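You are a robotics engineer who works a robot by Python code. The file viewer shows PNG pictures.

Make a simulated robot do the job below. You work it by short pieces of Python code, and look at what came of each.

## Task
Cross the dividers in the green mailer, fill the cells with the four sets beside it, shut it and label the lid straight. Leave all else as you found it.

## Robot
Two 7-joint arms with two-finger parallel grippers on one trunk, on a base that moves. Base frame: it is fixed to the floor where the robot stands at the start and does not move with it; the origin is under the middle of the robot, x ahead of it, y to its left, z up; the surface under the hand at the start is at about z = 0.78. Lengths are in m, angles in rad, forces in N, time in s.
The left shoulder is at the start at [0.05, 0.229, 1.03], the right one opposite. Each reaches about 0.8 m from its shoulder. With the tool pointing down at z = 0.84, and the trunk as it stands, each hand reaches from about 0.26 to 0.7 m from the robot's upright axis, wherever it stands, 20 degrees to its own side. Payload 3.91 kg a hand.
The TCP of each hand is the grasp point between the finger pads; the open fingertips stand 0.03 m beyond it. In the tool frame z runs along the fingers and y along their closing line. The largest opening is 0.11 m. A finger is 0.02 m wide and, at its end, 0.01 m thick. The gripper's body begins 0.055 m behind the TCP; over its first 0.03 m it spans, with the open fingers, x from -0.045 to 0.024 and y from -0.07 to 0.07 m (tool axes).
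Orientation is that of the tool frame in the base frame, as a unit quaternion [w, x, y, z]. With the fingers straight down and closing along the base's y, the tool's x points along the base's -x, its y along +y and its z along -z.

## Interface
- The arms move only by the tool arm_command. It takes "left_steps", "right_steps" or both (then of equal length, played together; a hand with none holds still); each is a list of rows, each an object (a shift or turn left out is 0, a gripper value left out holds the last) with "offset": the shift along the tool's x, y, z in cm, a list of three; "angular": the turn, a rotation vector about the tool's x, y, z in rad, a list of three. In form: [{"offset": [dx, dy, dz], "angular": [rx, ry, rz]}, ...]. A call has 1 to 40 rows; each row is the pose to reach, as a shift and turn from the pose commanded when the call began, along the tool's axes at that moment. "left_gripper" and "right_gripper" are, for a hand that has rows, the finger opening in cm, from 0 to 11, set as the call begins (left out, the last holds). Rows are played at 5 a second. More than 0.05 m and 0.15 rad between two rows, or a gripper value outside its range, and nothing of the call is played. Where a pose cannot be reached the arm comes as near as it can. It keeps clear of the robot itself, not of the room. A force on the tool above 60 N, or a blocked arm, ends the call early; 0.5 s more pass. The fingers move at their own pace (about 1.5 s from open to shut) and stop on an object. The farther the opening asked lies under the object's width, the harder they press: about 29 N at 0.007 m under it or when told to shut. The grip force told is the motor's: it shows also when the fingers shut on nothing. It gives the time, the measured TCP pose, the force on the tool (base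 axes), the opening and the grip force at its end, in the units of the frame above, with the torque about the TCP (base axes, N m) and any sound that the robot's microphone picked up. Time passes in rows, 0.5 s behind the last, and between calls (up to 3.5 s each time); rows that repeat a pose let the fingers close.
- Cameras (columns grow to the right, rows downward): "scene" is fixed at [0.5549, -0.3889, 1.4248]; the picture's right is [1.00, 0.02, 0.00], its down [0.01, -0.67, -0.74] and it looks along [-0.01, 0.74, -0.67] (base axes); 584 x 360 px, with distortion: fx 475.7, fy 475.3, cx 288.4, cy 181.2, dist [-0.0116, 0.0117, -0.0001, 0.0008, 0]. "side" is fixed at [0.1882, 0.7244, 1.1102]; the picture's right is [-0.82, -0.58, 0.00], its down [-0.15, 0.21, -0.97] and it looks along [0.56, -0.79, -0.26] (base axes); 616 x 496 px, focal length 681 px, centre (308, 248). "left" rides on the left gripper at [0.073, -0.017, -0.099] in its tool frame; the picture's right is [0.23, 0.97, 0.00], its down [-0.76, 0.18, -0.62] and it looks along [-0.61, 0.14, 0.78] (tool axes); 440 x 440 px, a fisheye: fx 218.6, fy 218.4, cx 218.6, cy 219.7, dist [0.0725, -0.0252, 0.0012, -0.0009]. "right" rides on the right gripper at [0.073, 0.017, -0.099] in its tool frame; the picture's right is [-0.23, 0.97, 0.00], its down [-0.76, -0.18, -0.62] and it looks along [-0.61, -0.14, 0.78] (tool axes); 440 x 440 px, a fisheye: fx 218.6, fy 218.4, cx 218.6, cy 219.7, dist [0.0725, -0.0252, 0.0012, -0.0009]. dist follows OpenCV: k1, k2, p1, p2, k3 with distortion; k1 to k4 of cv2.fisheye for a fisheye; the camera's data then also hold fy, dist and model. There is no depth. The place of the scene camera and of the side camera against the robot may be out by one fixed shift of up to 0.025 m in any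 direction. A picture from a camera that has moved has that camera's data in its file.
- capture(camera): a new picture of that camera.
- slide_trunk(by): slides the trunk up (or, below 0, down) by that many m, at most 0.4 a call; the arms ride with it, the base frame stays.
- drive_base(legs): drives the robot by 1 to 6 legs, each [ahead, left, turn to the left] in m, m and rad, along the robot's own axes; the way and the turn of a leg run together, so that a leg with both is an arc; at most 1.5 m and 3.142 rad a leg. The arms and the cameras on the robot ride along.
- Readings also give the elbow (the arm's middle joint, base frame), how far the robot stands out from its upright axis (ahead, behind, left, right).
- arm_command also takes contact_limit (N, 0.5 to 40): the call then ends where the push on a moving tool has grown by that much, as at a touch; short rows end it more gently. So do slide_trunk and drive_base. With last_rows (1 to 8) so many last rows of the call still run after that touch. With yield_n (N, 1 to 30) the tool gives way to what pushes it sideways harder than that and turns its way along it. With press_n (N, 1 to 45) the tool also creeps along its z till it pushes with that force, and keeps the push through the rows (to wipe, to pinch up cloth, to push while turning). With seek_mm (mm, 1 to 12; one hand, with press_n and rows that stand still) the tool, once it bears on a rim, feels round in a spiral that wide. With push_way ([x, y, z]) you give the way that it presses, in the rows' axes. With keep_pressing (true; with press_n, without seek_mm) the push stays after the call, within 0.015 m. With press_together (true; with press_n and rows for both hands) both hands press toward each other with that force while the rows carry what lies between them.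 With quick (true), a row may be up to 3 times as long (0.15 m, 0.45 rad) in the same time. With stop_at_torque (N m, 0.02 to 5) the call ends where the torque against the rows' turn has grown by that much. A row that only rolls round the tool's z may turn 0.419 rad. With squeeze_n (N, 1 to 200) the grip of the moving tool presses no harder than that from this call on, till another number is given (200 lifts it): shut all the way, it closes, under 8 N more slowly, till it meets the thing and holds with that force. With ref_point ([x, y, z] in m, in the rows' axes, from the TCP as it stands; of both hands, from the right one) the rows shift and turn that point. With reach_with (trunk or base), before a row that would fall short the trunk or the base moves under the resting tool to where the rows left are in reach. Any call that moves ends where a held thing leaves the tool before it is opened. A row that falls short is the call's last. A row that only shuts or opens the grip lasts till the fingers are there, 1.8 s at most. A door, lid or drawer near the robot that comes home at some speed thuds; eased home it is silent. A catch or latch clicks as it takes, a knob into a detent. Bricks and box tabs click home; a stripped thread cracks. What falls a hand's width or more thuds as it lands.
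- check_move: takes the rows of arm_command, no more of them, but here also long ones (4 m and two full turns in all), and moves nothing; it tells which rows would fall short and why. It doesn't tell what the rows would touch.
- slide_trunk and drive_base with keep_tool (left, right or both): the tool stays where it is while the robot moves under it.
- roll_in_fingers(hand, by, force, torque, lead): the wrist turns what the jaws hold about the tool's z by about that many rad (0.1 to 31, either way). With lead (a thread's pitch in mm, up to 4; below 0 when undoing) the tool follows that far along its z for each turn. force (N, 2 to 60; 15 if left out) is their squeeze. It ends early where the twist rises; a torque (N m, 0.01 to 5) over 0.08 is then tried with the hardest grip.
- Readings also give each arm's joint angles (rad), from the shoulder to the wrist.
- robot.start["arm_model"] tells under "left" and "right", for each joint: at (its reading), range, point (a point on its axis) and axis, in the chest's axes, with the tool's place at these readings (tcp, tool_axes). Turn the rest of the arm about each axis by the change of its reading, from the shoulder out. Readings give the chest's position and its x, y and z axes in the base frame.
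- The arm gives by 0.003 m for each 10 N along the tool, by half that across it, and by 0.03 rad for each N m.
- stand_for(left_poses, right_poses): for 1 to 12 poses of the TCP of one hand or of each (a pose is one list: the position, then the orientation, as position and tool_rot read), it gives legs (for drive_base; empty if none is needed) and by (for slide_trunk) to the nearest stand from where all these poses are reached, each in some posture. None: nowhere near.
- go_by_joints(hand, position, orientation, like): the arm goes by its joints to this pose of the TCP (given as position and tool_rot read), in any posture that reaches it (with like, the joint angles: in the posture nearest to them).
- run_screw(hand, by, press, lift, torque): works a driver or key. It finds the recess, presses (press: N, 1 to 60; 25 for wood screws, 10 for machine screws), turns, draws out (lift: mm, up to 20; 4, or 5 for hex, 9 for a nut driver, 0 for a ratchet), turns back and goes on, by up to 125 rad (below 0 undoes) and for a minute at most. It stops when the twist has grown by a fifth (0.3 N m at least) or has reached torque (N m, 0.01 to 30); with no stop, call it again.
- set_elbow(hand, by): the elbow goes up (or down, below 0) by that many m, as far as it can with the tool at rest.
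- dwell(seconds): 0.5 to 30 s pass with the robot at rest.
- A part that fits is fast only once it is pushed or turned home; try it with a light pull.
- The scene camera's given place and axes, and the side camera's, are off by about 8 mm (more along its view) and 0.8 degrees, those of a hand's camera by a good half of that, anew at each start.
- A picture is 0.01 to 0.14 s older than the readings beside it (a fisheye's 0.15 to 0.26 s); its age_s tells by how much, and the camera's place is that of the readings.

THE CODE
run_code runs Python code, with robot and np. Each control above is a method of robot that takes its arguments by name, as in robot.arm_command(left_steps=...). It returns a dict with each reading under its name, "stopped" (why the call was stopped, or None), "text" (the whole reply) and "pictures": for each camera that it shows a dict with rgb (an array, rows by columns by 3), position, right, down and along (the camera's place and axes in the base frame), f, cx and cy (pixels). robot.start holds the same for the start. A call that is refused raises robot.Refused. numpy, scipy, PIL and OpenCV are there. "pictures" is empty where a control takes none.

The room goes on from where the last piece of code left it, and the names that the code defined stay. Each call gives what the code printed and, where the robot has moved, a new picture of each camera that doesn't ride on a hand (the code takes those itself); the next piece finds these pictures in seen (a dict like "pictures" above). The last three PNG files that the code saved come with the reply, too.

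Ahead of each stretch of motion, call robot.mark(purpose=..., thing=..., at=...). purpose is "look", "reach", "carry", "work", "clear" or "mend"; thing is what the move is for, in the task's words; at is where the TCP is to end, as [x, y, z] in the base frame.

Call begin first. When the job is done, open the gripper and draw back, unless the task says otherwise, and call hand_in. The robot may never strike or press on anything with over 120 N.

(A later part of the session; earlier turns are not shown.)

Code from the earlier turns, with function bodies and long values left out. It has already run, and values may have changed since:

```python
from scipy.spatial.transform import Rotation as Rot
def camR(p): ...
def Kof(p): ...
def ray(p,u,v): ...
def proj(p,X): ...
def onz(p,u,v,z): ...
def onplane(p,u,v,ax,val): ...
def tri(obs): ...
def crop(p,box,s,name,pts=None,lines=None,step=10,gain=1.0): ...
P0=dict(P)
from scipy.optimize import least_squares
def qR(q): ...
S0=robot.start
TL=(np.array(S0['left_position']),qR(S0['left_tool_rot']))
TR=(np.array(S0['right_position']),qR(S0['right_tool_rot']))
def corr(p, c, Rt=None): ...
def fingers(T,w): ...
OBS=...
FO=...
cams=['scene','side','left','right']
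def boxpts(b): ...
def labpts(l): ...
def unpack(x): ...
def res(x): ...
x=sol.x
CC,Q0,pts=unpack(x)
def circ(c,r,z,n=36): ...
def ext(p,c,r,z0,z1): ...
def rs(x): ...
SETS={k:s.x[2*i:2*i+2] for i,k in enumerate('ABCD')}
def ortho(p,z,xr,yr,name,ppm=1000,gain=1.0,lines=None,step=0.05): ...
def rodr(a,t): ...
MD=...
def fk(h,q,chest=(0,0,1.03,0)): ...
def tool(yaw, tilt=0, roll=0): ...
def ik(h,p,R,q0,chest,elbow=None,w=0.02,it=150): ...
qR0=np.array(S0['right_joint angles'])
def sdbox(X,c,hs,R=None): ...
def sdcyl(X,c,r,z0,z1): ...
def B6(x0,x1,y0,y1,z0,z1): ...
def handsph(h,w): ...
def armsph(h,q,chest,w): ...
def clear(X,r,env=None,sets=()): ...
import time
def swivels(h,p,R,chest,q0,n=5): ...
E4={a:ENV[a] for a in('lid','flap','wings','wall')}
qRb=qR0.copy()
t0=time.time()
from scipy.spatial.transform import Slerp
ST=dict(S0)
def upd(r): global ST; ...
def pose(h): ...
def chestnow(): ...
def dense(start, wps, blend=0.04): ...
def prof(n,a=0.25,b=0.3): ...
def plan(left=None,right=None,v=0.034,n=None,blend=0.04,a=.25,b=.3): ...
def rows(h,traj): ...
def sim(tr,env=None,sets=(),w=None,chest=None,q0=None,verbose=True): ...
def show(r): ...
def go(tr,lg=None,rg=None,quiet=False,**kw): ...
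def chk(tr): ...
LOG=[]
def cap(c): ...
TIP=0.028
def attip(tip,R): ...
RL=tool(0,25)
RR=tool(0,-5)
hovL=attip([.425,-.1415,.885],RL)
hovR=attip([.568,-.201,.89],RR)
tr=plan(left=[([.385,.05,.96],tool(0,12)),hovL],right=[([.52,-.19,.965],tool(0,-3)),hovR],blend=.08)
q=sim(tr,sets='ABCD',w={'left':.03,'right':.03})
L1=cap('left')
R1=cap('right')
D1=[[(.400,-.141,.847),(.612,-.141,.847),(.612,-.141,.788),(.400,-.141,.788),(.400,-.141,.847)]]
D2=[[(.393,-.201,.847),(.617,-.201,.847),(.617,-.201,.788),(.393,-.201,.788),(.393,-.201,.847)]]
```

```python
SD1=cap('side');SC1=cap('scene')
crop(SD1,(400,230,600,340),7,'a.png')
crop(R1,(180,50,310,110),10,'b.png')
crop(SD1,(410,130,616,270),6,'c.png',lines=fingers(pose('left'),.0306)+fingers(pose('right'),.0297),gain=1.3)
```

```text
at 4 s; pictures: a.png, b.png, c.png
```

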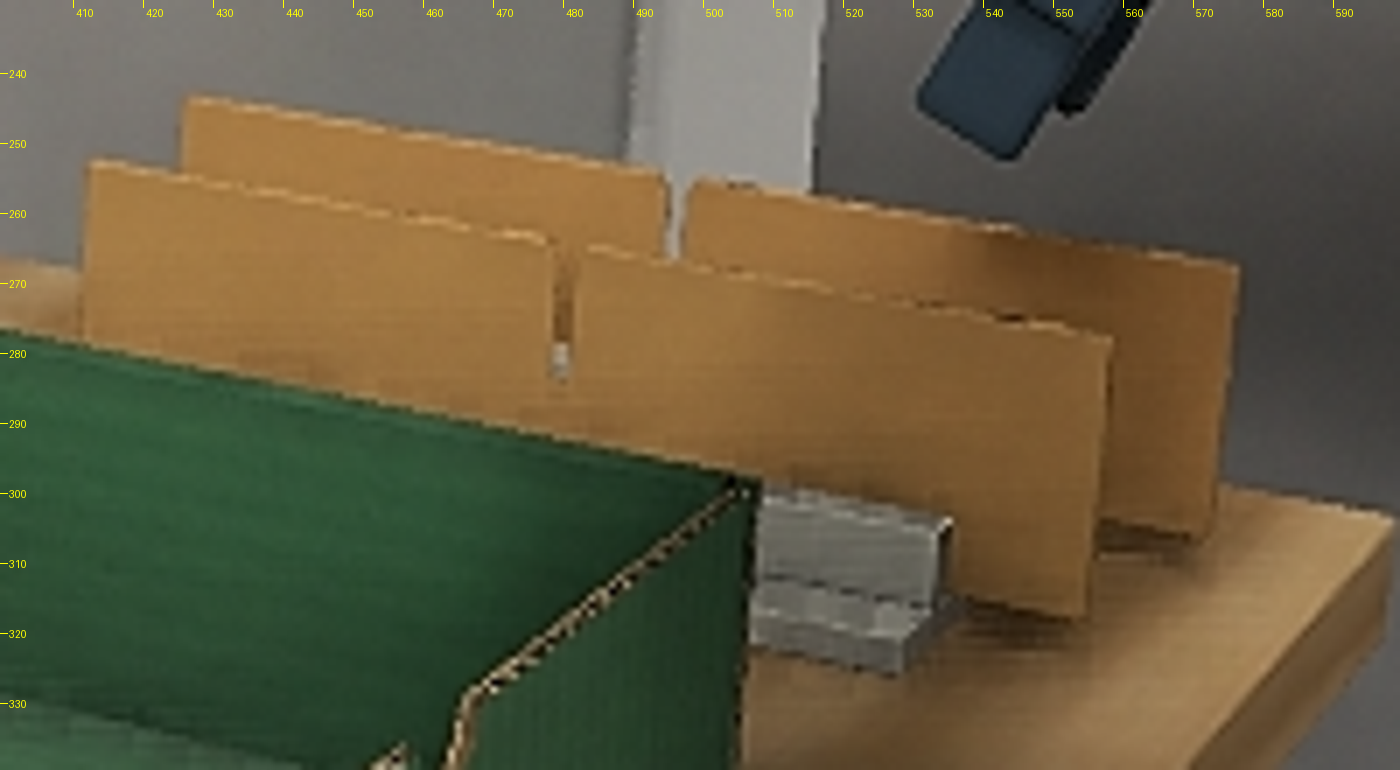

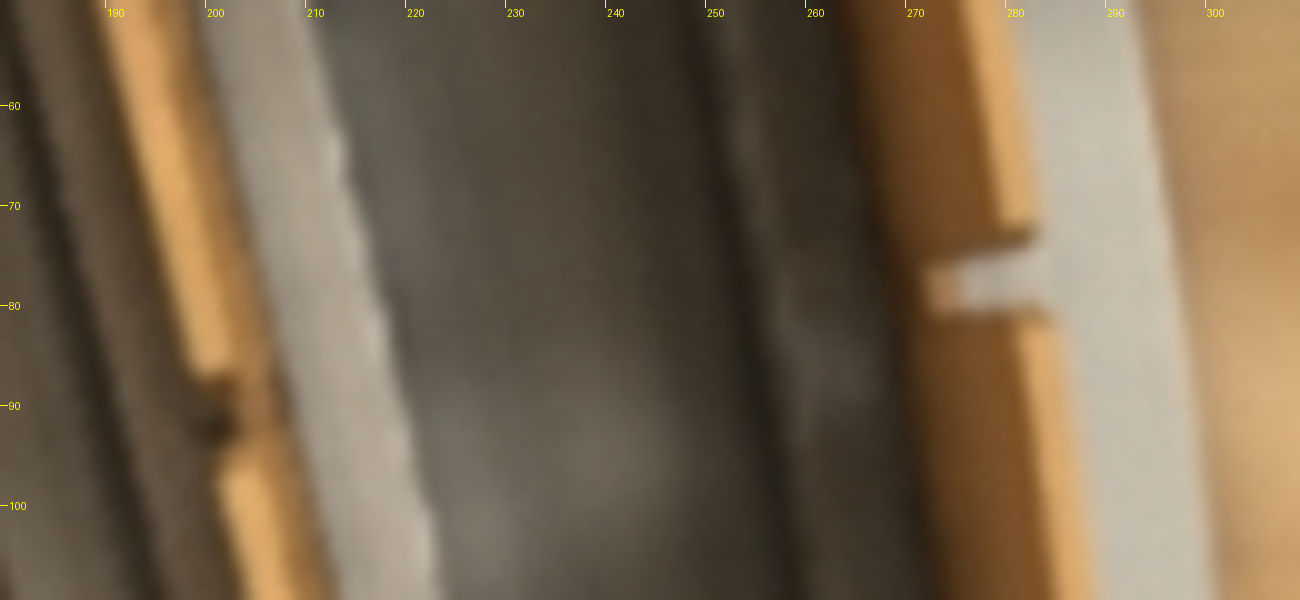

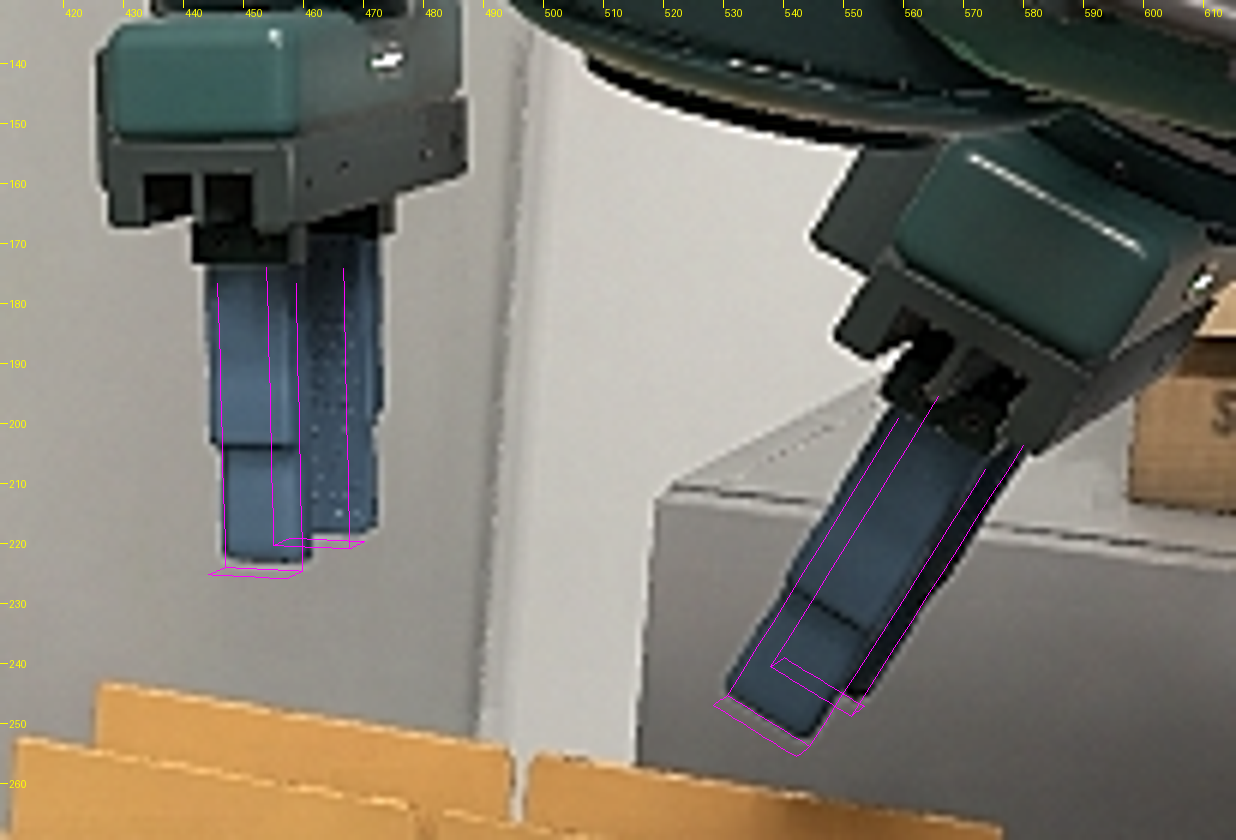

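```python
def mk(c,p,T): return dict(raw=p,cam=c,Rt=None if T is None else T[1],tcp=T)
PIC={'scene':mk('scene',P0['scene'],None),'side':mk('side',P0['side'],None),'left':mk('left',P0['left'],TL),'right':mk('right',P0['right'],TR),'L1':L1,'R1':R1}
OB=[(c,k,u,v,0.8) for k,o in OBS.items() for c,u,v in o if not(c=='scene' and k=='FLt')]
OB+=[('side','d1ft',412.3,252.3,.5),('side','d1nt',558.3,277.5,.5),('side','d1nb',554.5,318,.7),('side','d1st',480,264,.5),('side','d1sb',479.5,283.5,.7),
('side','d2ft',426,243,.5),('side','d2nt',576.5,267.3,.5),('side','d2nb',572,307.5,1),('side','d2st',496.3,254.5,.5),
('R1','d1st',282.3,77,.7),('R1','d1sb',273.8,78.5,.7),('R1','d1ft',294.2,199,.7),('R1','d2st',202,91,.7),('R1','d2ft',231.3,216.5,.7),
('L1','d1nt',229.7,117,.7),('L1','d1nb',233,78,1.5),('L1','d2nt',139.7,91.5,.7),
('right','d1nt',149,145.3,.7),('right','d1nb',160.5,131.5,1),('right','d1st',178,217,.7),('right','d1ft',199.5,266.5,.7),('right','d2nt',103,154,.7),('right','d2nb',120,138.5,1),('right','d2ft',167.5,272.5,.7),
('L1','FRt',362.5,188.5,1.2),('L1','FRb',345.5,135.5,1.2),('side','FRt',508,298.3,.8),('side','Tfr',598.5,303.5,.8),('right','Tfr',84.5,135,.8)]
FO2=[(c,TL if h=='L' else TR,.11,sx,sy,o,u,v) for c,h,sx,sy,o,u,v in FO]
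FO2+=[('side',pose('right'),.03,-1,1,1,446.3,222.3),('side',pose('right'),.03,1,1,1,459,223),('side',pose('left'),.0306,-1,1,1,530.3,244.3),('side',pose('left'),.0306,1,1,1,543.3,252.8),
('R1',pose('right'),.03,1,-1,0,187.5,180.5),('R1',pose('right'),.03,-1,-1,0,195.3,204),('R1',pose('right'),.03,1,1,0,236.5,168.5),('L1',pose('left'),.0306,1,1,0,242.5,179),('L1',pose('left'),.0306,-1,1,0,234.5,203),('L1',pose('left'),.0306,1,-1,0,192.3,167.5)]
def unpack2(x):
    C={c:x[6*i:6*i+6] for i,c in enumerate(cams)}
    Q={k:corr(p['raw'],C[p['cam']],p['Rt']) for k,p in PIC.items()}
    pts={**boxpts(x[24:31]),**labpts(x[31:37])}; pts['Tfl']=np.array([x[37],x[38],x[29]]); pts['Tfr']=np.array([x[37],x[42],x[29]])
    zb,H=x[43:45]
    for n,(cx,cy,Ln,yw,ln) in(('d1',x[45:50]),('d2',x[50:55])):
        for a,s in(('n',-1),('s',0),('f',1)):
            pts[n+a+'t']=np.array([cx+s*Ln/2,cy+s*Ln/2*yw,zb+H]); pts[n+a+'b']=np.array([cx+s*Ln/2,cy+s*Ln/2*yw+ln*(1 if s else .5),zb+(0 if s else H/2)])
    return C,Q,pts
def res2(x):
    C,Q,pts=unpack2(x); r=[]
    for c,k,u,v,s in OB: r+=list((proj(Q[c],pts[k])[0]-[u,v])/s)
    tz,hw,hy=x[39:42]
    for c,(t,R),w,sx,sy,out,u,v in FO2:
        r+=list((proj(Q[c],t+R@np.array([sx*hw,sy*(w/2+hy+out*0.009),tz]))[0]-[u,v])/1.0)
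    for c in cams:
        s=(0.012,0.012) if c in('scene','side') else (0.003,0.006)
        r+=list(C[c][:3]/s[0])+list(C[c][3:]/s[1])
    r+=[(tz-.03)/.004,(hw-.01)/.001,hy/.001,x[49]/.002,x[54]/.002]
    return np.array(r)
x0=np.r_[x[:41],0.001,-.257,.79,.057,[.506,-.141,.211,0,0],[.505,-.201,.224,0,0]]
sol=least_squares(res2,x0,x_scale=0.01,loss='soft_l1'); X2=sol.x
CC,QQ,pts=unpack2(X2); print(sol.cost,len(sol.fun)); print(CC); print('box',X2[24:31]); print('label',X2[31:37]); print(X2[37:45]);print(X2[45:50],X2[50:55])
print(np.sqrt(np.diag(np.linalg.inv(sol.jac.T@sol.jac)))[24:]); print(sol.fun.round(1))
```

```text
44.80444793181083 203
{'scene': array([-0.0029,  0.0202,  0.0027, -0.0045,  0.0025, -0.0019]), 'side': array([-0.0064,  0.0108,  0.0018,  0.0024,  0.0053,  0.0002]), 'left': array([-0.003 ,  0.0048,  0.0061, -0.0072, -0.0045, -0.0027]), 'right': array([-0.0039, -0.0007,  0.0029, -0.0074, -0.0024, -0.0128])}
box [0.5354 0.1212 0.003  0.2254 0.258  0.7828 0.0674]
label [0.4486 0.3859 0.8562 0.0889 0.1144 0.076 ]
[ 0.3711  0.5363  0.0293  0.0098  0.0008 -0.2554  0.7882  0.0565]
[ 0.5068 -0.1397  0.2104  0.0037 -0.0002] [ 0.5066 -0.1999  0.224   0.0031  0.0003]
[0.0007 0.0007 0.0025 0.0011 0.0008 0.0014 0.0009 0.0007 0.001  0.0014 0.0059 0.0009 0.0009 0.001  0.0027 0.0013 0.0002 0.0003 0.002  0.0015 0.0009
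 0.0005 0.0004 0.0008 0.004  0.0008 0.0005 0.0005 0.0009 0.004  0.0013]
[ 0.4  0.7  0.2 -0.6  1.3 -0.1 -0.3  0.4  0.4 -0.3  0.2 -0.6 -0.4 -0.3 -0.3  0.2 -0.   0.5 -0.   0.5 -0.5  0.6  0.2  2.7  0.4 -0.5  4.2  0.5 -0.5
  0.3 -0.4 -0.6 -0.6 -0.5  0.1  0.3  0.   1.2  0.3  1.5 -1.   0.3  1.2  0.3 -0.8 -0.   0.2  0.  -1.   0.2  0.4 -0.3  0.5 -0.2  0.6 -0.3 -0.2  0.7
  0.1  0.1  0.4 -1.2 -0.5 -0.2 -1.2 -0.3  0.2 -0.  -0.4  0.4  1.1  0.  -0.5 -0.1 -0.6 -0.1 -0.3  0.4 -0.  -0.8  0.  -0.1 -0.3 -0.4 -0.5 -0.6 -0.3
 -0.1 -0.5 -0.3 -0.2 -0.5 -0.2  0.3  0.1  0.2  0.2 -0.1  0.5 -0.  -0.1 -0.1  0.9  0.8  0.4 -0.3 -0.3 -0.   0.2  0.3  0.4  0.6  0.6 -2.   0.5 -0.
 -0.9 -0.6  0.8 -1.   0.4 -0.3  0.7  1.3  0.8  0.5  1.1 -0.   1.4 -0.3 -1.2  0.3 -2.8  1.5 -0.8  0.9 -1.1  0.4  0.1  0.1 -0.5  0.2  0.1  0.1 -0.3
  0.2  0.4 -0.3 -0.1 -0.1 -0.3 -0.9 -0.5 -0.2  0.4  0.8  0.3  0.7  0.2  0.6  0.7  0.5 -0.7 -1.2 -0.2 -0.4 -1.5  0.9  1.6 -2.4  1.  -1.3  1.  -1.7
 -0.2  1.7  0.2 -0.4  0.2 -0.2 -0.5  0.9  0.1  0.2  0.4  0.  -1.   1.6  2.  -1.2 -0.8 -0.5 -1.3 -0.2  1.  -1.2 -0.4 -2.1 -0.2 -0.2  0.8 -0.1  0.1]
at 4 s; pictures: none, as the robot has not moved
```

```python
TIP=0.029
Rx=lambda a:rodr([1,0,0],np.radians(a)); Ry=lambda a:rodr([0,1,0],np.radians(a)); Rz=lambda a:rodr([0,0,1],np.radians(a))
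HD=.0565
c2=np.array([.5066,-.2,.7882+HD/2]); c1=np.array([.5068,-.1397,.7882+HD/2])
gR=attip([.568,-.1998,.7882+HD-.02],tool(0,-5))
def rel(obj,T): return (obj[1].T@(T[0]-obj[0]),obj[1].T@T[1])
def ap(obj,g): return (obj[0]+obj[1]@g[0],obj[1]@g[1])
relR=rel((c2,np.eye(3)),gR)
relL=attip([-.062,0,HD/2-.02],tool(0,20))   # in the flipped frame
def track(h,traj,q):
    Q=[]
    for T in traj:
        q,e,J=ik(h,*T,q,chestnow(),it=25); Q.append(np.r_[q,e])
    return np.array(Q)
def margin(h,Q): return np.minimum(Q[:,:7]-MD[h]['rg'][:,0],MD[h]['rg'][:,1]-Q[:,:7]).min(0).round(2)
def path(start,wps,n=20):
    f,L=dense(start,wps,.05); return [f(u*L) for u in prof(n)]
for al,ro,ps in[(0,90,0),(30,90,0),(60,90,0),(0,90,-30),(30,90,-20),(20,70,-20)]:
    Rd=Rz(ps)@Ry(al)@Rx(ro); O=(np.array([.45,-.02,1.0]),Rd); Of=(O[0],Rd@Rx(180))
    TRh=ap(O,relR); TLh=ap(Of,relL)
    QR=track('right',path(gR,[(gR[0]+[0,0,.07],gR[1]),TRh]),np.array(ST['right_joint angles']))
    QL=track('left',path(pose('left'),[(TLh[0]-TLh[1][:,2]*.06,TLh[1]),TLh]),np.array(ST['left_joint angles']))
    Tend=ap((np.array([.537,.121,.92]),Rz(-90)),relL)
    QL2=track('left',path(TLh,[Tend]),QL[-1,:7])
    print(al,ro,ps,'R',QR[-1].round(2),margin('right',QR).min(),QR[:,7].max().round(3),'\n     L',QL[-1].round(2),margin('left',QL).min(),QL[:,7].max().round(3),'L2',QL2[-1].round(2),margin('left',QL2).min(),QL2[:,7].max().round(3))
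```

```text
0 90 0 R [ 1.09  0.64 -0.9   1.46 -0.61  1.06 -2.8   0.  ] 0.2 0.0 
     L [ 0.95  0.94 -1.02  2.37  1.05 -0.28  1.85  0.  ] 0.07 0.0 L2 [ 1.51  0.68 -1.12  1.37  1.71 -1.74 -0.85  0.  ] 0.15 0.0
30 90 0 R [ 1.02  0.67 -0.95  1.49 -0.53  1.01 -2.41  0.  ] 0.24 0.0 
     L [ 1.15  0.89 -0.95  2.3   1.44 -0.56  2.18  0.  ] 0.16 0.0 L2 [ 1.42  0.64 -0.98  1.37  1.62 -1.81 -0.84  0.  ] 0.18 0.0
60 90 0 R [ 0.96  0.75 -1.01  1.61 -0.43  0.9  -2.    0.  ] 0.23 0.0 
     L [ 1.25  0.77 -0.88  2.08  1.79 -0.83  2.4   0.  ] 0.25 0.0 L2 [ 1.37  0.61 -0.88  1.37  1.56 -1.86 -0.84  0.  ] 0.07 0.0
0 90 -30 R [ 1.01  0.99 -1.    2.02 -0.99  0.3  -2.36  0.  ] 0.27 0.0 
     L [ 0.9   0.77 -0.8   1.89  2.47 -0.94  0.47  0.  ] 0.25 0.0 L2 [ 1.45  0.65 -1.02  1.37  1.65 -1.79 -0.84  0.  ] 0.18 0.0
30 90 -20 R [ 0.89  0.88 -0.92  1.87 -0.64  0.51 -2.29  0.  ] 0.26 0.0 
     L [ 1.07  0.8  -0.82  2.    2.2  -0.86  1.36  0.  ] 0.25 0.0 L2 [ 1.4   0.63 -0.94  1.37  1.59 -1.84 -0.84  0.  ] 0.11 0.0
20 70 -20 R [ 1.25  0.86 -1.09  1.74 -0.89  0.83 -2.04  0.  ] 0.25 0.0 
     L [ 0.71  0.82 -0.73  2.14  2.39 -0.49  0.92  0.  ] 0.25 0.0 L2 [ 1.4   0.63 -0.93  1.37  1.59 -1.84 -0.84  0.  ] 0.12 0.0
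at 4 s; pictures: none, as the robot has not moved
```

```python
Rd=Rz(-12)@Ry(15)@Rx(90); OH=(np.array([.45,-.02,.99]),Rd); OHf=(OH[0],Rd@Rx(180))
TRh=ap(OH,relR); TLh=ap(OHf,relL)
preL=(TLh[0]-TLh[1][:,2]*.055,TLh[1])
tr=plan(left=[([.39,-.06,.965],tool(0,22),.06),preL],right=[gR],v=.036)
q=sim(tr,sets='ABCD'); c=chk(tr)
if 'every row' in c['text']:
    robot.mark(purpose='reach',thing='the long divider',at=list(map(float,gR[0])))
    r=go(tr)
    r=go({'right':[pose('right')]},rg=0)
    R2=cap('right'); SD2=cap('side')
    crop(R2,(120,0,340,300),4,'a.png'); crop(SD2,(400,180,600,340),6,'b.png')
```

```text
n 21 clear {'left': (0.0881, 'front', 1, 4), 'right': (0.0382, 'table', 0, 20)} arms (0.0638, 0) ikerr {'left': 0.0001, 'right': 0.0} {'left': array([ 0.81,  1.05, -0.69,  2.21,  2.26, -0.65,  1.02]), 'right': array([ 1.6 ,  0.5 , -1.59,  1.12, -1.49,  1.65, -2.51])}
every row is in reach
stopped: None t 8.3
left [0.3851, 0.0832, 1.0113] [-0.039, -0.135, 0.725, -0.674] F [-0.5, 0.4, 0.4] T [-0.02, -0.02, 0.0] w 0.0306 gf 0.1 q [ 0.8   1.04 -0.68  2.2   2.25 -0.66  1.01] el [0.184, 0.4891, 0.9253]
right [0.5694, -0.1995, 0.8545] [-0.043, 0.0, 0.999, 0.0] F [-0.7, -0.9, -0.3] T [0.0, 0.04, 0.0] w 0.0297 gf 0.0 q [ 1.6   0.5  -1.58  1.12 -1.5   1.66 -2.51] el [0.3341, -0.3609, 1.0374]
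   left joints allow a turn about the tool's z of: [4.363, -2.443]
   right joints allow a turn about the tool's z of: [5.585, -0.349]
   robot x, y, heading: [-0.0019, 0.0033, 0.004]
   chest position: [0.0008, 0.0015, 1.0304]
  err left [ 2.7 -0.3 -2.2] [ 0.01 -0.27 -0.16]
  err right [-1.1  0.3  0.9] [ 0.   -0.07  0.  ]
stopped: None t 9.1
left [0.3852, 0.0833, 1.0113] [-0.038, -0.134, 0.725, -0.675] F [0.4, -0.2, -0.1] T [0.02, 0.03, -0.04] w 0.0306 gf 0.0 q [ 0.8   1.04 -0.68  2.2   2.25 -0.66  1.01] el [0.184, 0.4891, 0.9253]
right [0.5693, -0.1994, 0.8544] [-0.043, 0.0, 0.999, 0.0] F [-0.2, 0.3, 0.0] T [0.01, -0.02, -0.01] w 0.0022 gf 28.8 q [ 1.6   0.5  -1.58  1.12 -1.5   1.66 -2.51] el [0.3341, -0.3609, 1.0374]
   right joints allow a turn about the tool's z of: [5.585, -0.349]
   robot x, y, heading: [-0.0019, 0.0033, 0.004]
   chest position: [0.0008, 0.0015, 1.0304]
  err right [-0.1  0.1 -0.1] [0. 0. 0.]
at 9 s; pictures: scene, side, a.png, b.png
```

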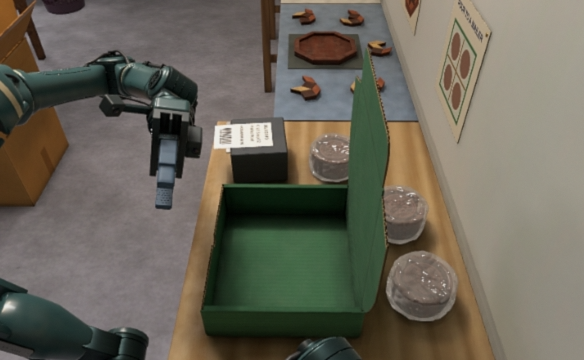

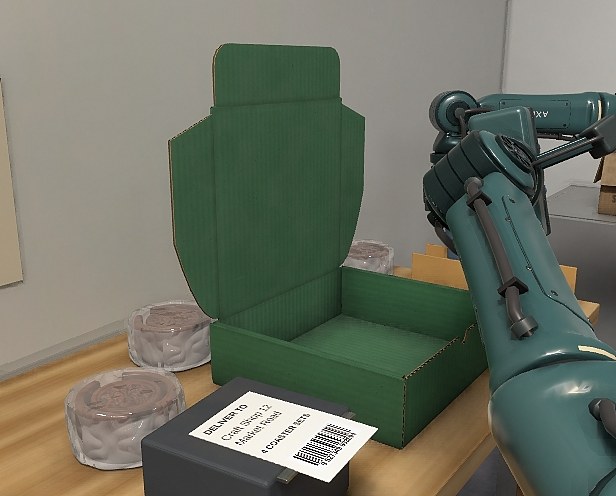

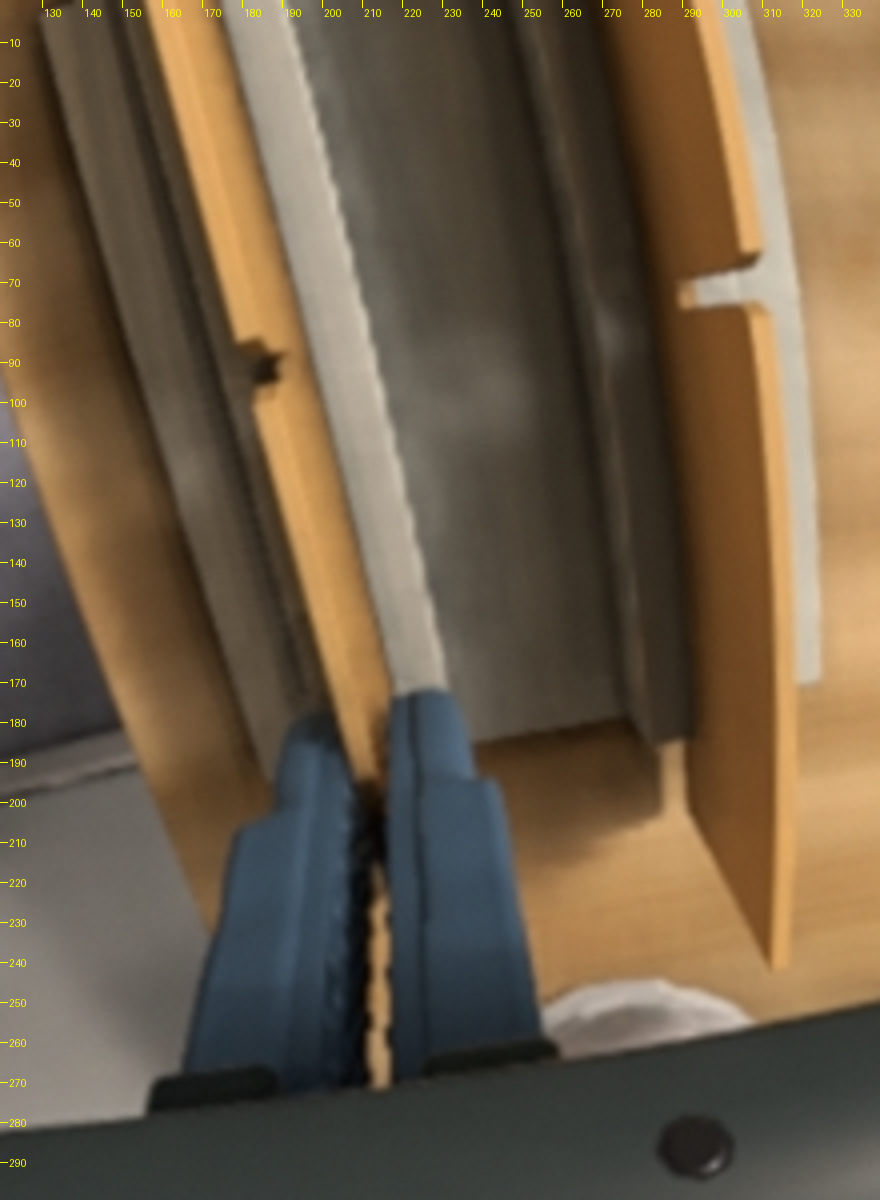

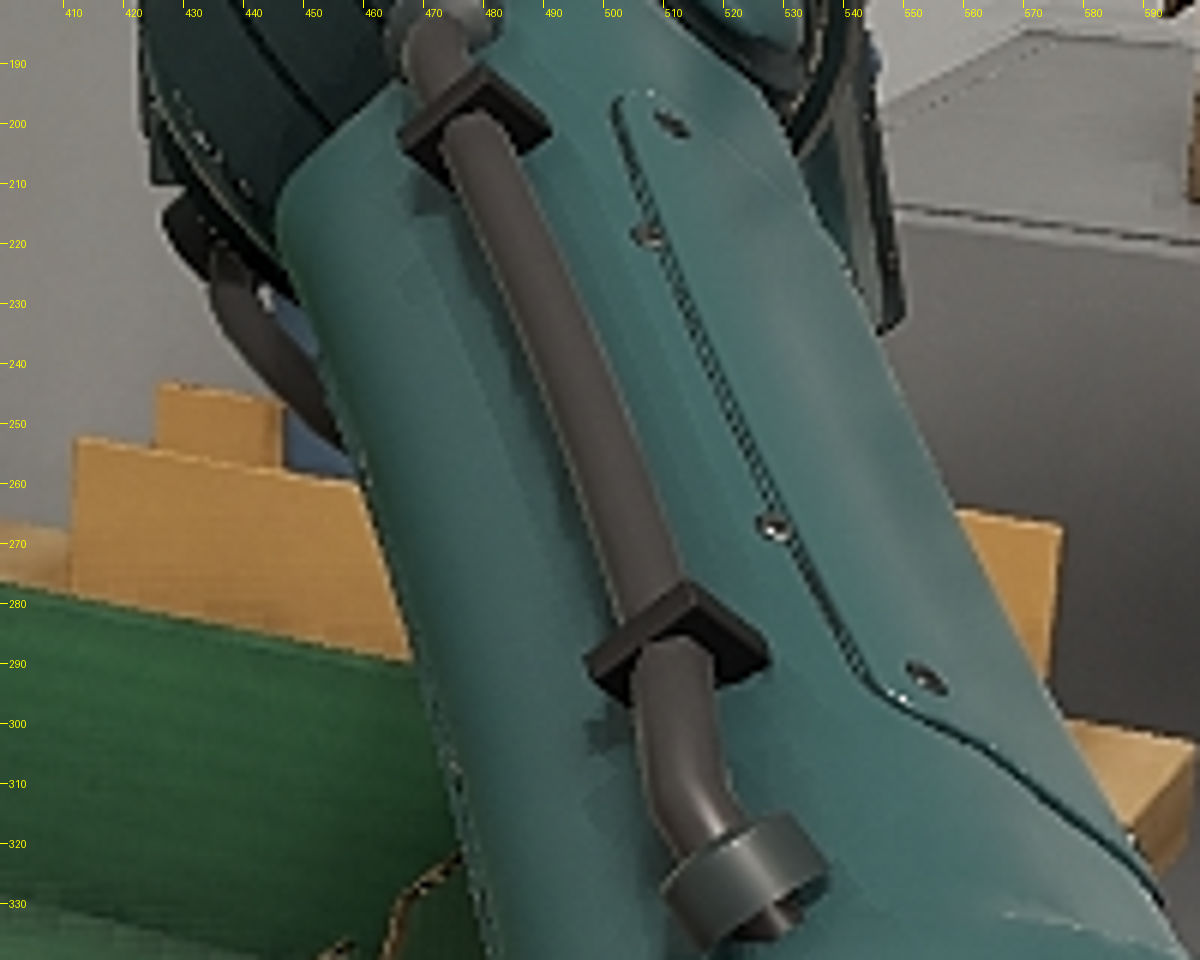

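```python
relR=rel((c2,np.eye(3)),pose('right')); TRh=ap(OH,relR)
p,R=pose('right')
tr=plan(right=[(p+[0,0,.09],R,.035),TRh],v=.036)
q=sim(tr,sets='ABCD'); c=chk(tr)
if 'every row' in c['text']:
    robot.mark(purpose='carry',thing='the long divider',at=list(map(float,TRh[0])))
    r=go(tr)
    def inv(g): return (-g[1].T@g[0],g[1].T)
    def divl(O,Ln,up=1):
        return [[O[0]+O[1]@np.array(v) for v in[(-Ln/2,0,-HD/2),(-Ln/2,0,HD/2),(-.002,0,HD/2),(-.002,0,0),(.002,0,0),(.002,0,HD/2),(Ln/2,0,HD/2),(Ln/2,0,-HD/2),(-Ln/2,0,-HD/2)]]]
    O2=ap(pose('right'),inv(relR))
    L3=cap('left');R3=cap('right');SC3=cap('scene')
    crop(L3,(60,40,380,320),3.5,'a.png',lines=divl(O2,.224));crop(R3,(60,0,380,300),3.5,'b.png',lines=divl(O2,.224));crop(SC3,(40,120,300,360),4,'c.png',lines=divl(O2,.224))
```

```text
n 21 clear {'right': (0.0425, 'table', 0, 0)} arms (0.1447, 20) ikerr {'right': 0.0} {'right': array([ 0.95,  0.79, -0.9 ,  1.7 , -0.63,  0.75, -2.55])}
every row is in reach
stopped: None t 13.7
left [0.385, 0.0832, 1.0108] [-0.038, -0.134, 0.725, -0.675] F [-0.2, 0.6, 0.1] T [-0.01, 0.04, -0.03] w 0.0306 gf 0.1 q [ 0.8   1.04 -0.68  2.2   2.25 -0.66  1.01] el [0.184, 0.4891, 0.9253]
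right [0.5029, -0.0678, 0.9758] [-0.05, 0.136, 0.685, 0.714] F [-0.8, -0.3, -0.6] T [0.02, 0.01, 0.0] w 0.0022 gf 28.8 q [ 0.95  0.78 -0.9   1.69 -0.64  0.75 -2.55] el [0.2468, -0.433, 0.9057]
   right joints allow a turn about the tool's z of: [6.283, -0.698]
   robot x, y, heading: [-0.0019, 0.0033, 0.004]
   chest position: [0.0008, 0.0015, 1.0304]
  err right [1.4 1.9 1.4] [0.17 0.27 0.02]
at 14 s; pictures: scene, side, a.png, b.png, c.png
```

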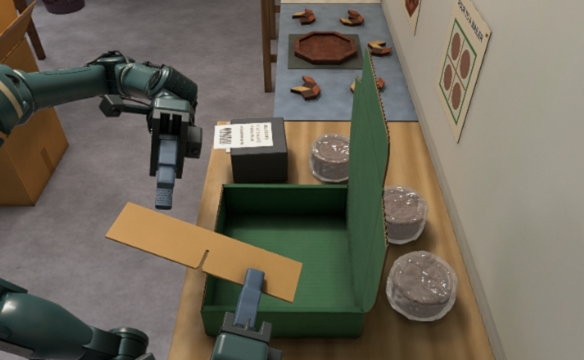

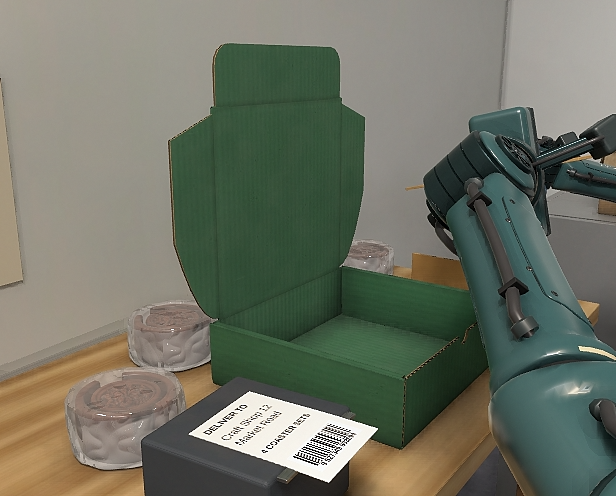

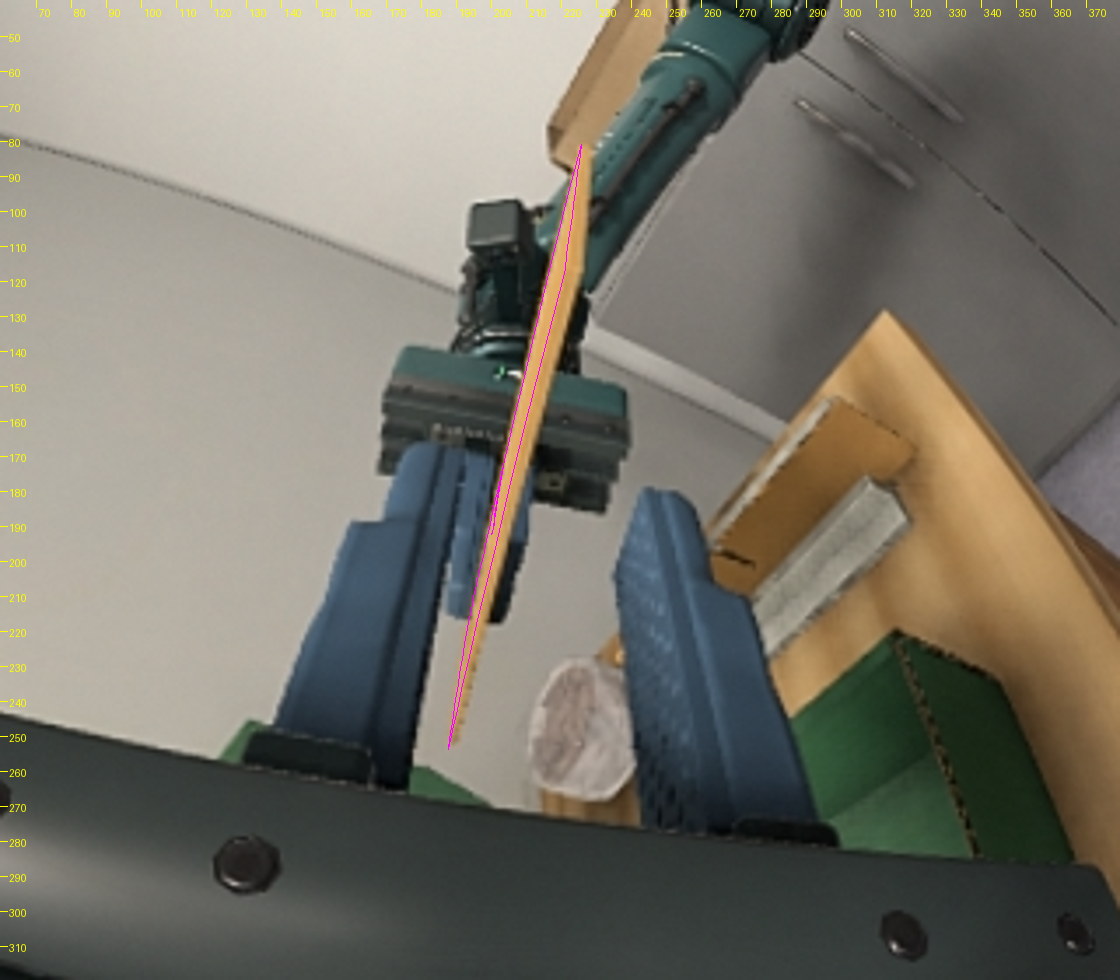

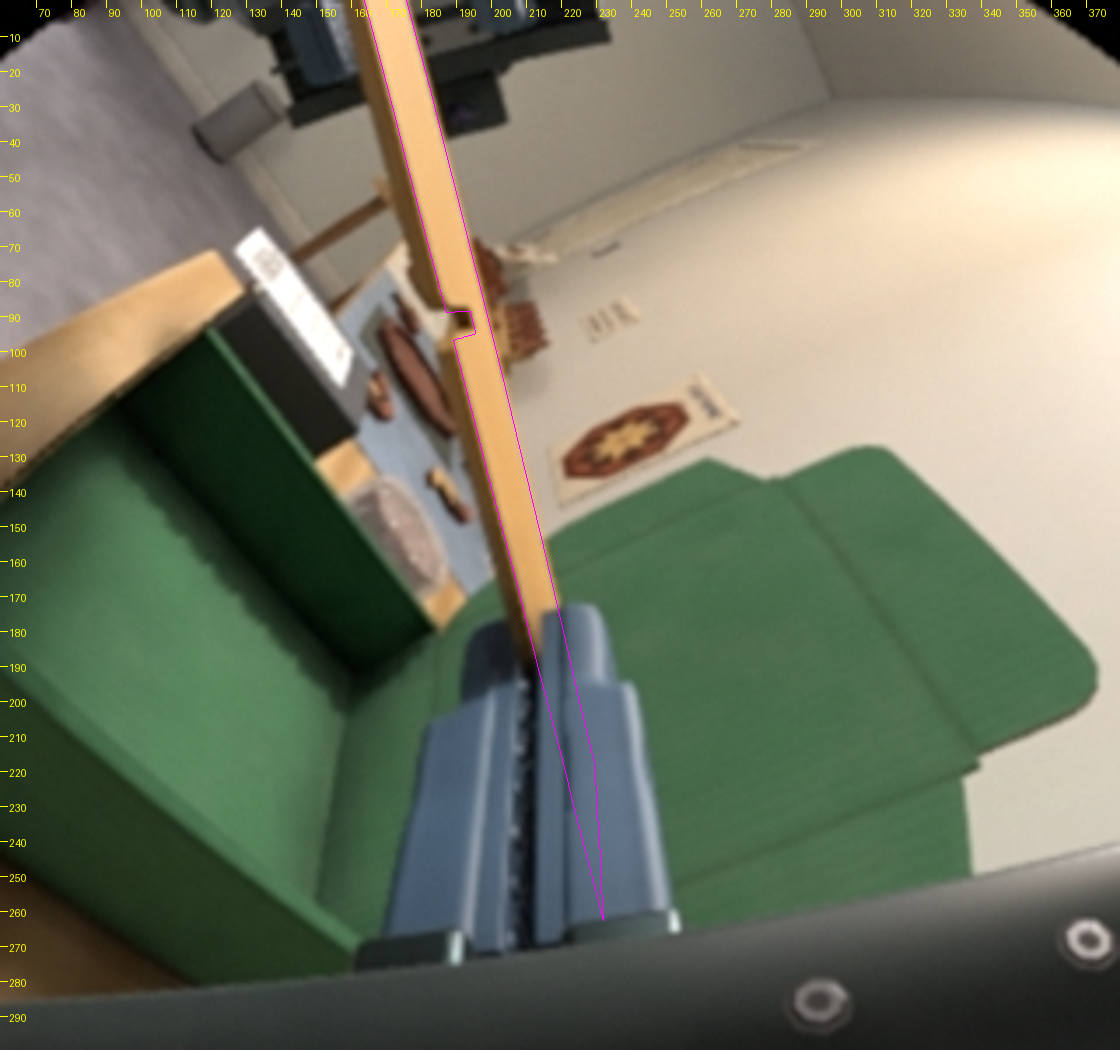

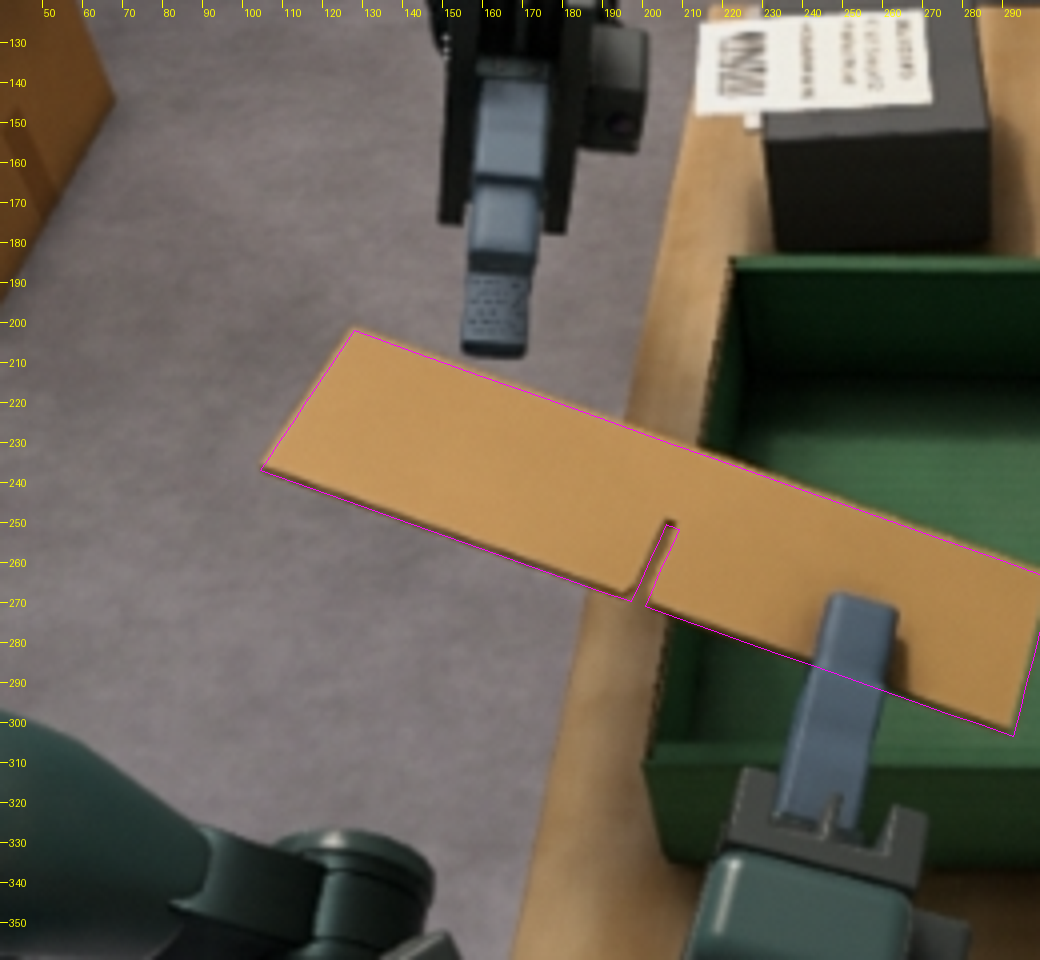

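```python
O2f=(O2[0],O2[1]@Rx(180)); TLh=ap(O2f,relL); TLh=(TLh[0]+TLh[1][:,1]*.0008,TLh[1])
tr=plan(left=[TLh],n=6)
robot.mark(purpose='reach',thing='the long divider, to turn it slot-down',at=list(map(float,TLh[0])))
r=go(tr)
r=go({'left':[pose('left')]},lg=0)
SC4=cap('scene');crop(SC4,(40,120,320,360),4,'c.png',lines=divl(O2,.224))
```

```text
stopped: None t 15.2
left [0.3887, 0.0299, 1.01] [-0.042, -0.144, 0.724, -0.674] F [0.2, 0.7, -0.3] T [0.01, 0.0, -0.02] w 0.0306 gf 0.0 q [ 0.96  0.9  -0.87  2.19  2.01 -0.55  1.24] el [0.226, 0.4642, 0.9241]
right [0.503, -0.068, 0.9757] [-0.05, 0.137, 0.686, 0.713] F [0.9, -0.3, 0.7] T [0.0, 0.02, 0.01] w 0.0022 gf 29.3 q [ 0.95  0.78 -0.9   1.69 -0.64  0.75 -2.55] el [0.2453, -0.436, 0.9055]
   left joints allow a turn about the tool's z of: [4.363, -2.443]
   robot x, y, heading: [-0.0019, 0.0033, 0.004]
   chest position: [0.0009, 0.0015, 1.0304]
  err left [-2.  -1.1 -0.1] [-0.24  0.41  0.35]
stopped: None t 16.0
left [0.3887, 0.03, 1.0101] [-0.042, -0.144, 0.723, -0.674] F [0.3, 0.5, 0.0] T [0.04, -0.01, 0.02] w 0.002 gf 28.6 q [ 0.96  0.9  -0.87  2.19  2.01 -0.55  1.24] el [0.226, 0.4642, 0.9241]
right [0.5029, -0.068, 0.9757] [-0.05, 0.137, 0.686, 0.713] F [-1.3, -0.1, 0.0] T [-0.01, -0.01, 0.03] w 0.0022 gf 28.8 q [ 0.95  0.78 -0.9   1.69 -0.64  0.75 -2.55] el [0.2453, -0.436, 0.9055]
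   left joints allow a turn about the tool's z of: [4.363, -2.443]
   robot x, y, heading: [-0.0019, 0.0033, 0.004]
   chest position: [0.0008, 0.0015, 1.0304]
  err left [0.  0.1 0.1] [-0.08  0.    0.02]
at 16 s; pictures: scene, side, c.png
```

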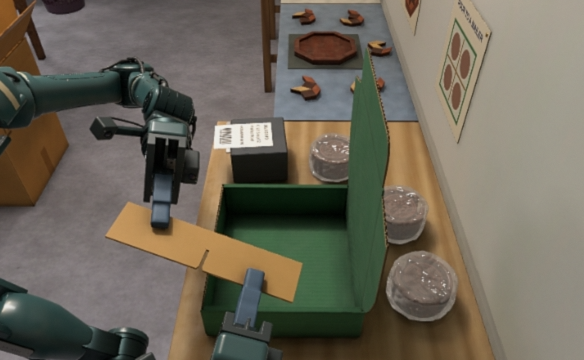

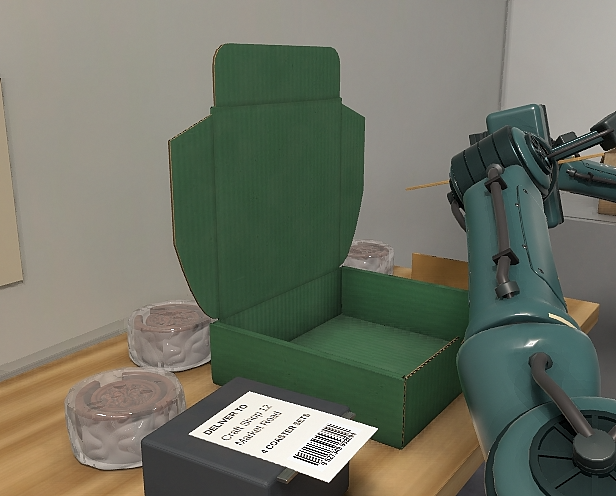

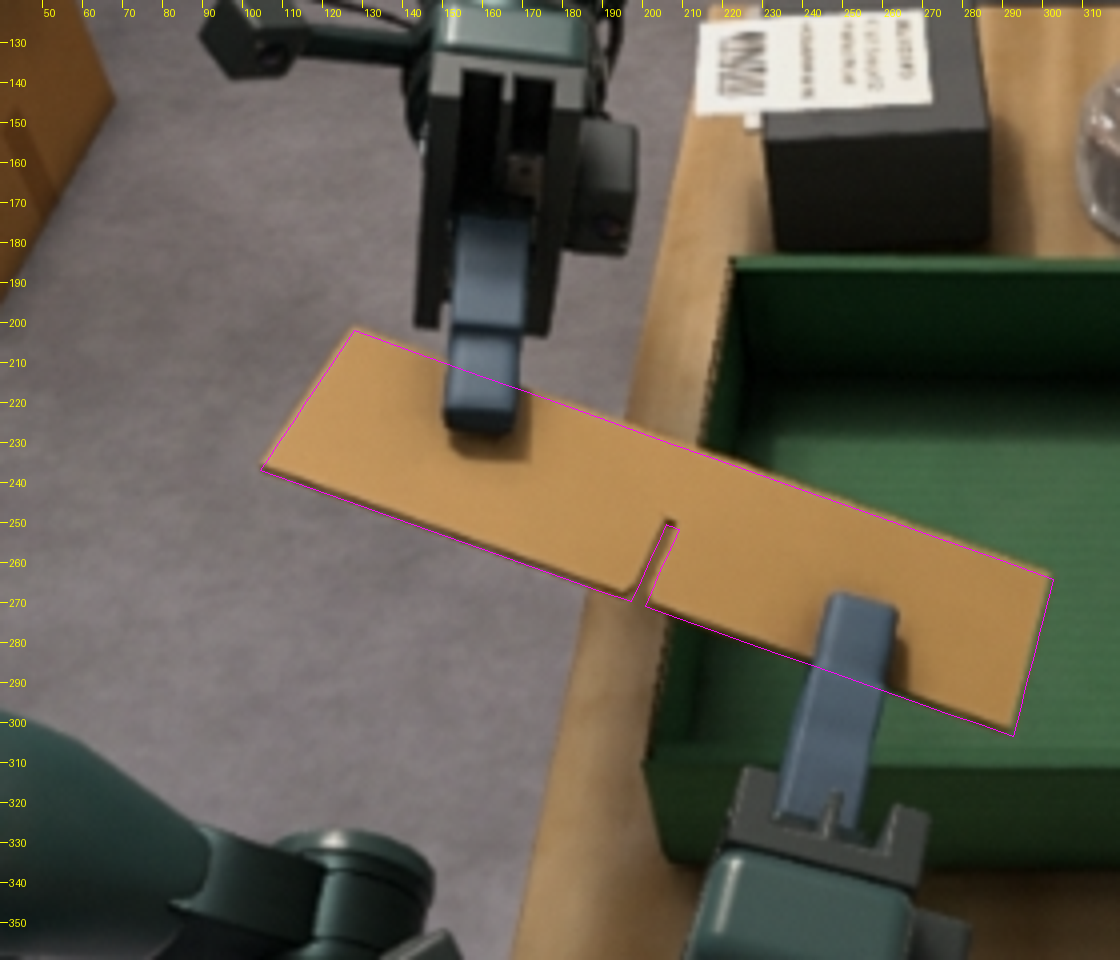

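```python
relL=rel(O2f,pose('left'))
g1=attip([.428,-.1400,.7882+HD-.02],tool(0,25))
p,R=pose('right')
waitL=ap((np.array([.537,.135,.985]),Rz(-90)),relL)
pl,Rl=pose('left')
tr=plan(right=[(p-R[:,2]*.06,R,.03),(g1[0]+[-.005,0,.075],g1[1],.04),g1],left=[(pl+[0,.03,.0],Rl,.02),waitL],v=.036)
q=sim(tr,sets='ABCD',w={'right':.03}); c=chk(tr)
# clearance of the held divider from the right hand and the lid
def plate(O,Ln): 
    a,b=np.meshgrid(np.linspace(-Ln/2,Ln/2,12),np.linspace(-HD/2,HD/2,3)); return O[0]+np.stack([a.ravel(),0*a.ravel(),b.ravel()],1)@O[1].T
def hs(h,T,w): H=handsph(h,w); return T[0]+H[:,:3]@T[1].T,H[:,3]
out=[]
for TLi,TRi in zip(tr['left'],tr['right']):
    Pp=plate(ap(TLi,inv(relL)),.224); X,rr=hs('right',TRi,.03)
    out.append((round(float((np.linalg.norm(Pp[:,None]-X[None],axis=2)-rr).min()),3),clear(Pp,np.zeros(len(Pp)))[0]))
print(out)
```

```text
n 24 clear {'left': (0.0451, 'flap', 88, 23), 'right': (0.0361, 'table', 1, 23)} arms (0.1126, 0) ikerr {'left': 0.0001, 'right': 0.0} {'left': array([ 1.54,  0.6 , -0.92,  1.25,  1.64, -1.95, -0.85]), 'right': array([ 1.52,  0.8 , -1.54,  2.26, -2.04,  1.54, -1.68])}
every row is in reach
[(0.015, 0.08), (0.016, 0.08), (0.036, 0.0793), (0.058, 0.0752), (0.071, 0.069), (0.076, 0.0629), (0.081, 0.0581), (0.088, 0.0551), (0.096, 0.0539), (0.105, 0.0543), (0.114, 0.0561), (0.123, 0.0593), (0.131, 0.0636), (0.137, 0.0687), (0.143, 0.0744), (0.149, 0.0806), (0.153, 0.0869), (0.158, 0.0925), (0.161, 0.097), (0.163, 0.1005), (0.167, 0.1024), (0.17, 0.1031), (0.173, 0.1036), (0.173, 0.1038)]
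at 16 s; pictures: scene, side
```

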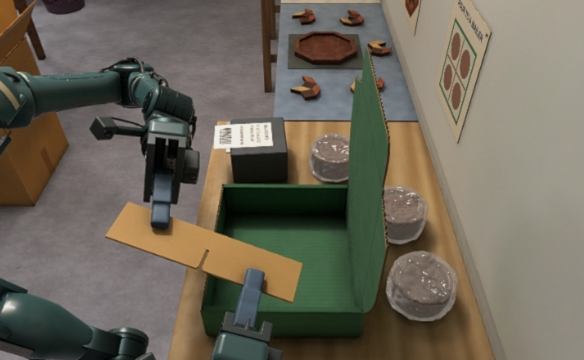

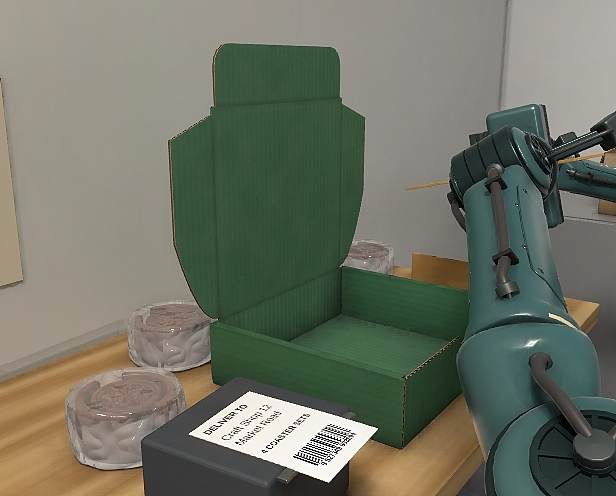

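```python
robot.mark(purpose='clear',thing='the long divider',at=list(map(float,pose('right')[0])))
r=go({'right':[pose('right')]},rg=3.0,quiet=True)
p,R=pose('right'); pl,Rl=pose('left')
waitL=ap((np.array([.537,.135,.972]),Rz(-90)),relL)
tr=plan(right=[(p-R[:,2]*.06,R,.03),(g1[0]+[-.005,0,.075],g1[1],.04),g1],left=[(pl+[0,.03,.0],Rl,.02),waitL],v=.036)
robot.mark(purpose='reach',thing='the short divider',at=list(map(float,g1[0])))
r=go(tr)
R5=cap('right');L5=cap('left');SC5=cap('scene');SD5=cap('side')
def dl(O,Ln,flip=False): return divl((O[0],O[1]@Rx(180)) if flip else O,Ln)
O2f=ap(pose('left'),inv(relL))
crop(R5,(100,60,340,300),4,'a.png',lines=dl((c1,np.eye(3)),.2104));crop(L5,(60,60,380,320),4,'b.png',lines=dl(O2f,.224,1));crop(SD5,(250,100,520,340),4,'c.png',lines=dl(O2f,.224,1))
```

```text
err right [0. 0. 0.] [0. 0. 0.]
stopped: None t 21.9
left [0.5403, 0.2085, 1.0077] [0.12, 0.694, 0.698, -0.126] F [0.4, -0.3, 0.3] T [0.0, 0.0, 0.0] w 0.0021 gf 28.6 q [ 1.6   0.66 -1.1   1.26  1.74 -1.84 -0.87] el [0.3063, 0.4058, 1.0535]
right [0.4179, -0.1404, 0.8504] [0.218, 0.001, 0.976, -0.002] F [-0.3, -0.6, -0.1] T [0.01, 0.02, 0.0] w 0.0302 gf 0.0 q [ 1.51  0.79 -1.55  2.25 -2.06  1.53 -1.68] el [0.2798, -0.4366, 1.0208]
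   left joints allow a turn about the tool's z of: [2.094, -3.84]
   right joints allow a turn about the tool's z of: [5.061, -1.396]
   robot x, y, heading: [-0.0019, 0.0033, 0.004]
   chest position: [0.0009, 0.0001, 1.0358]
  err left [ 2.  -0.1  1.6] [ 0.21  0.05 -0.1 ]
  err right [ 2.2 -0.4 -0.6] [-0.2  -0.18 -0.16]
at 22 s; pictures: scene, side, a.png, b.png, c.png
```

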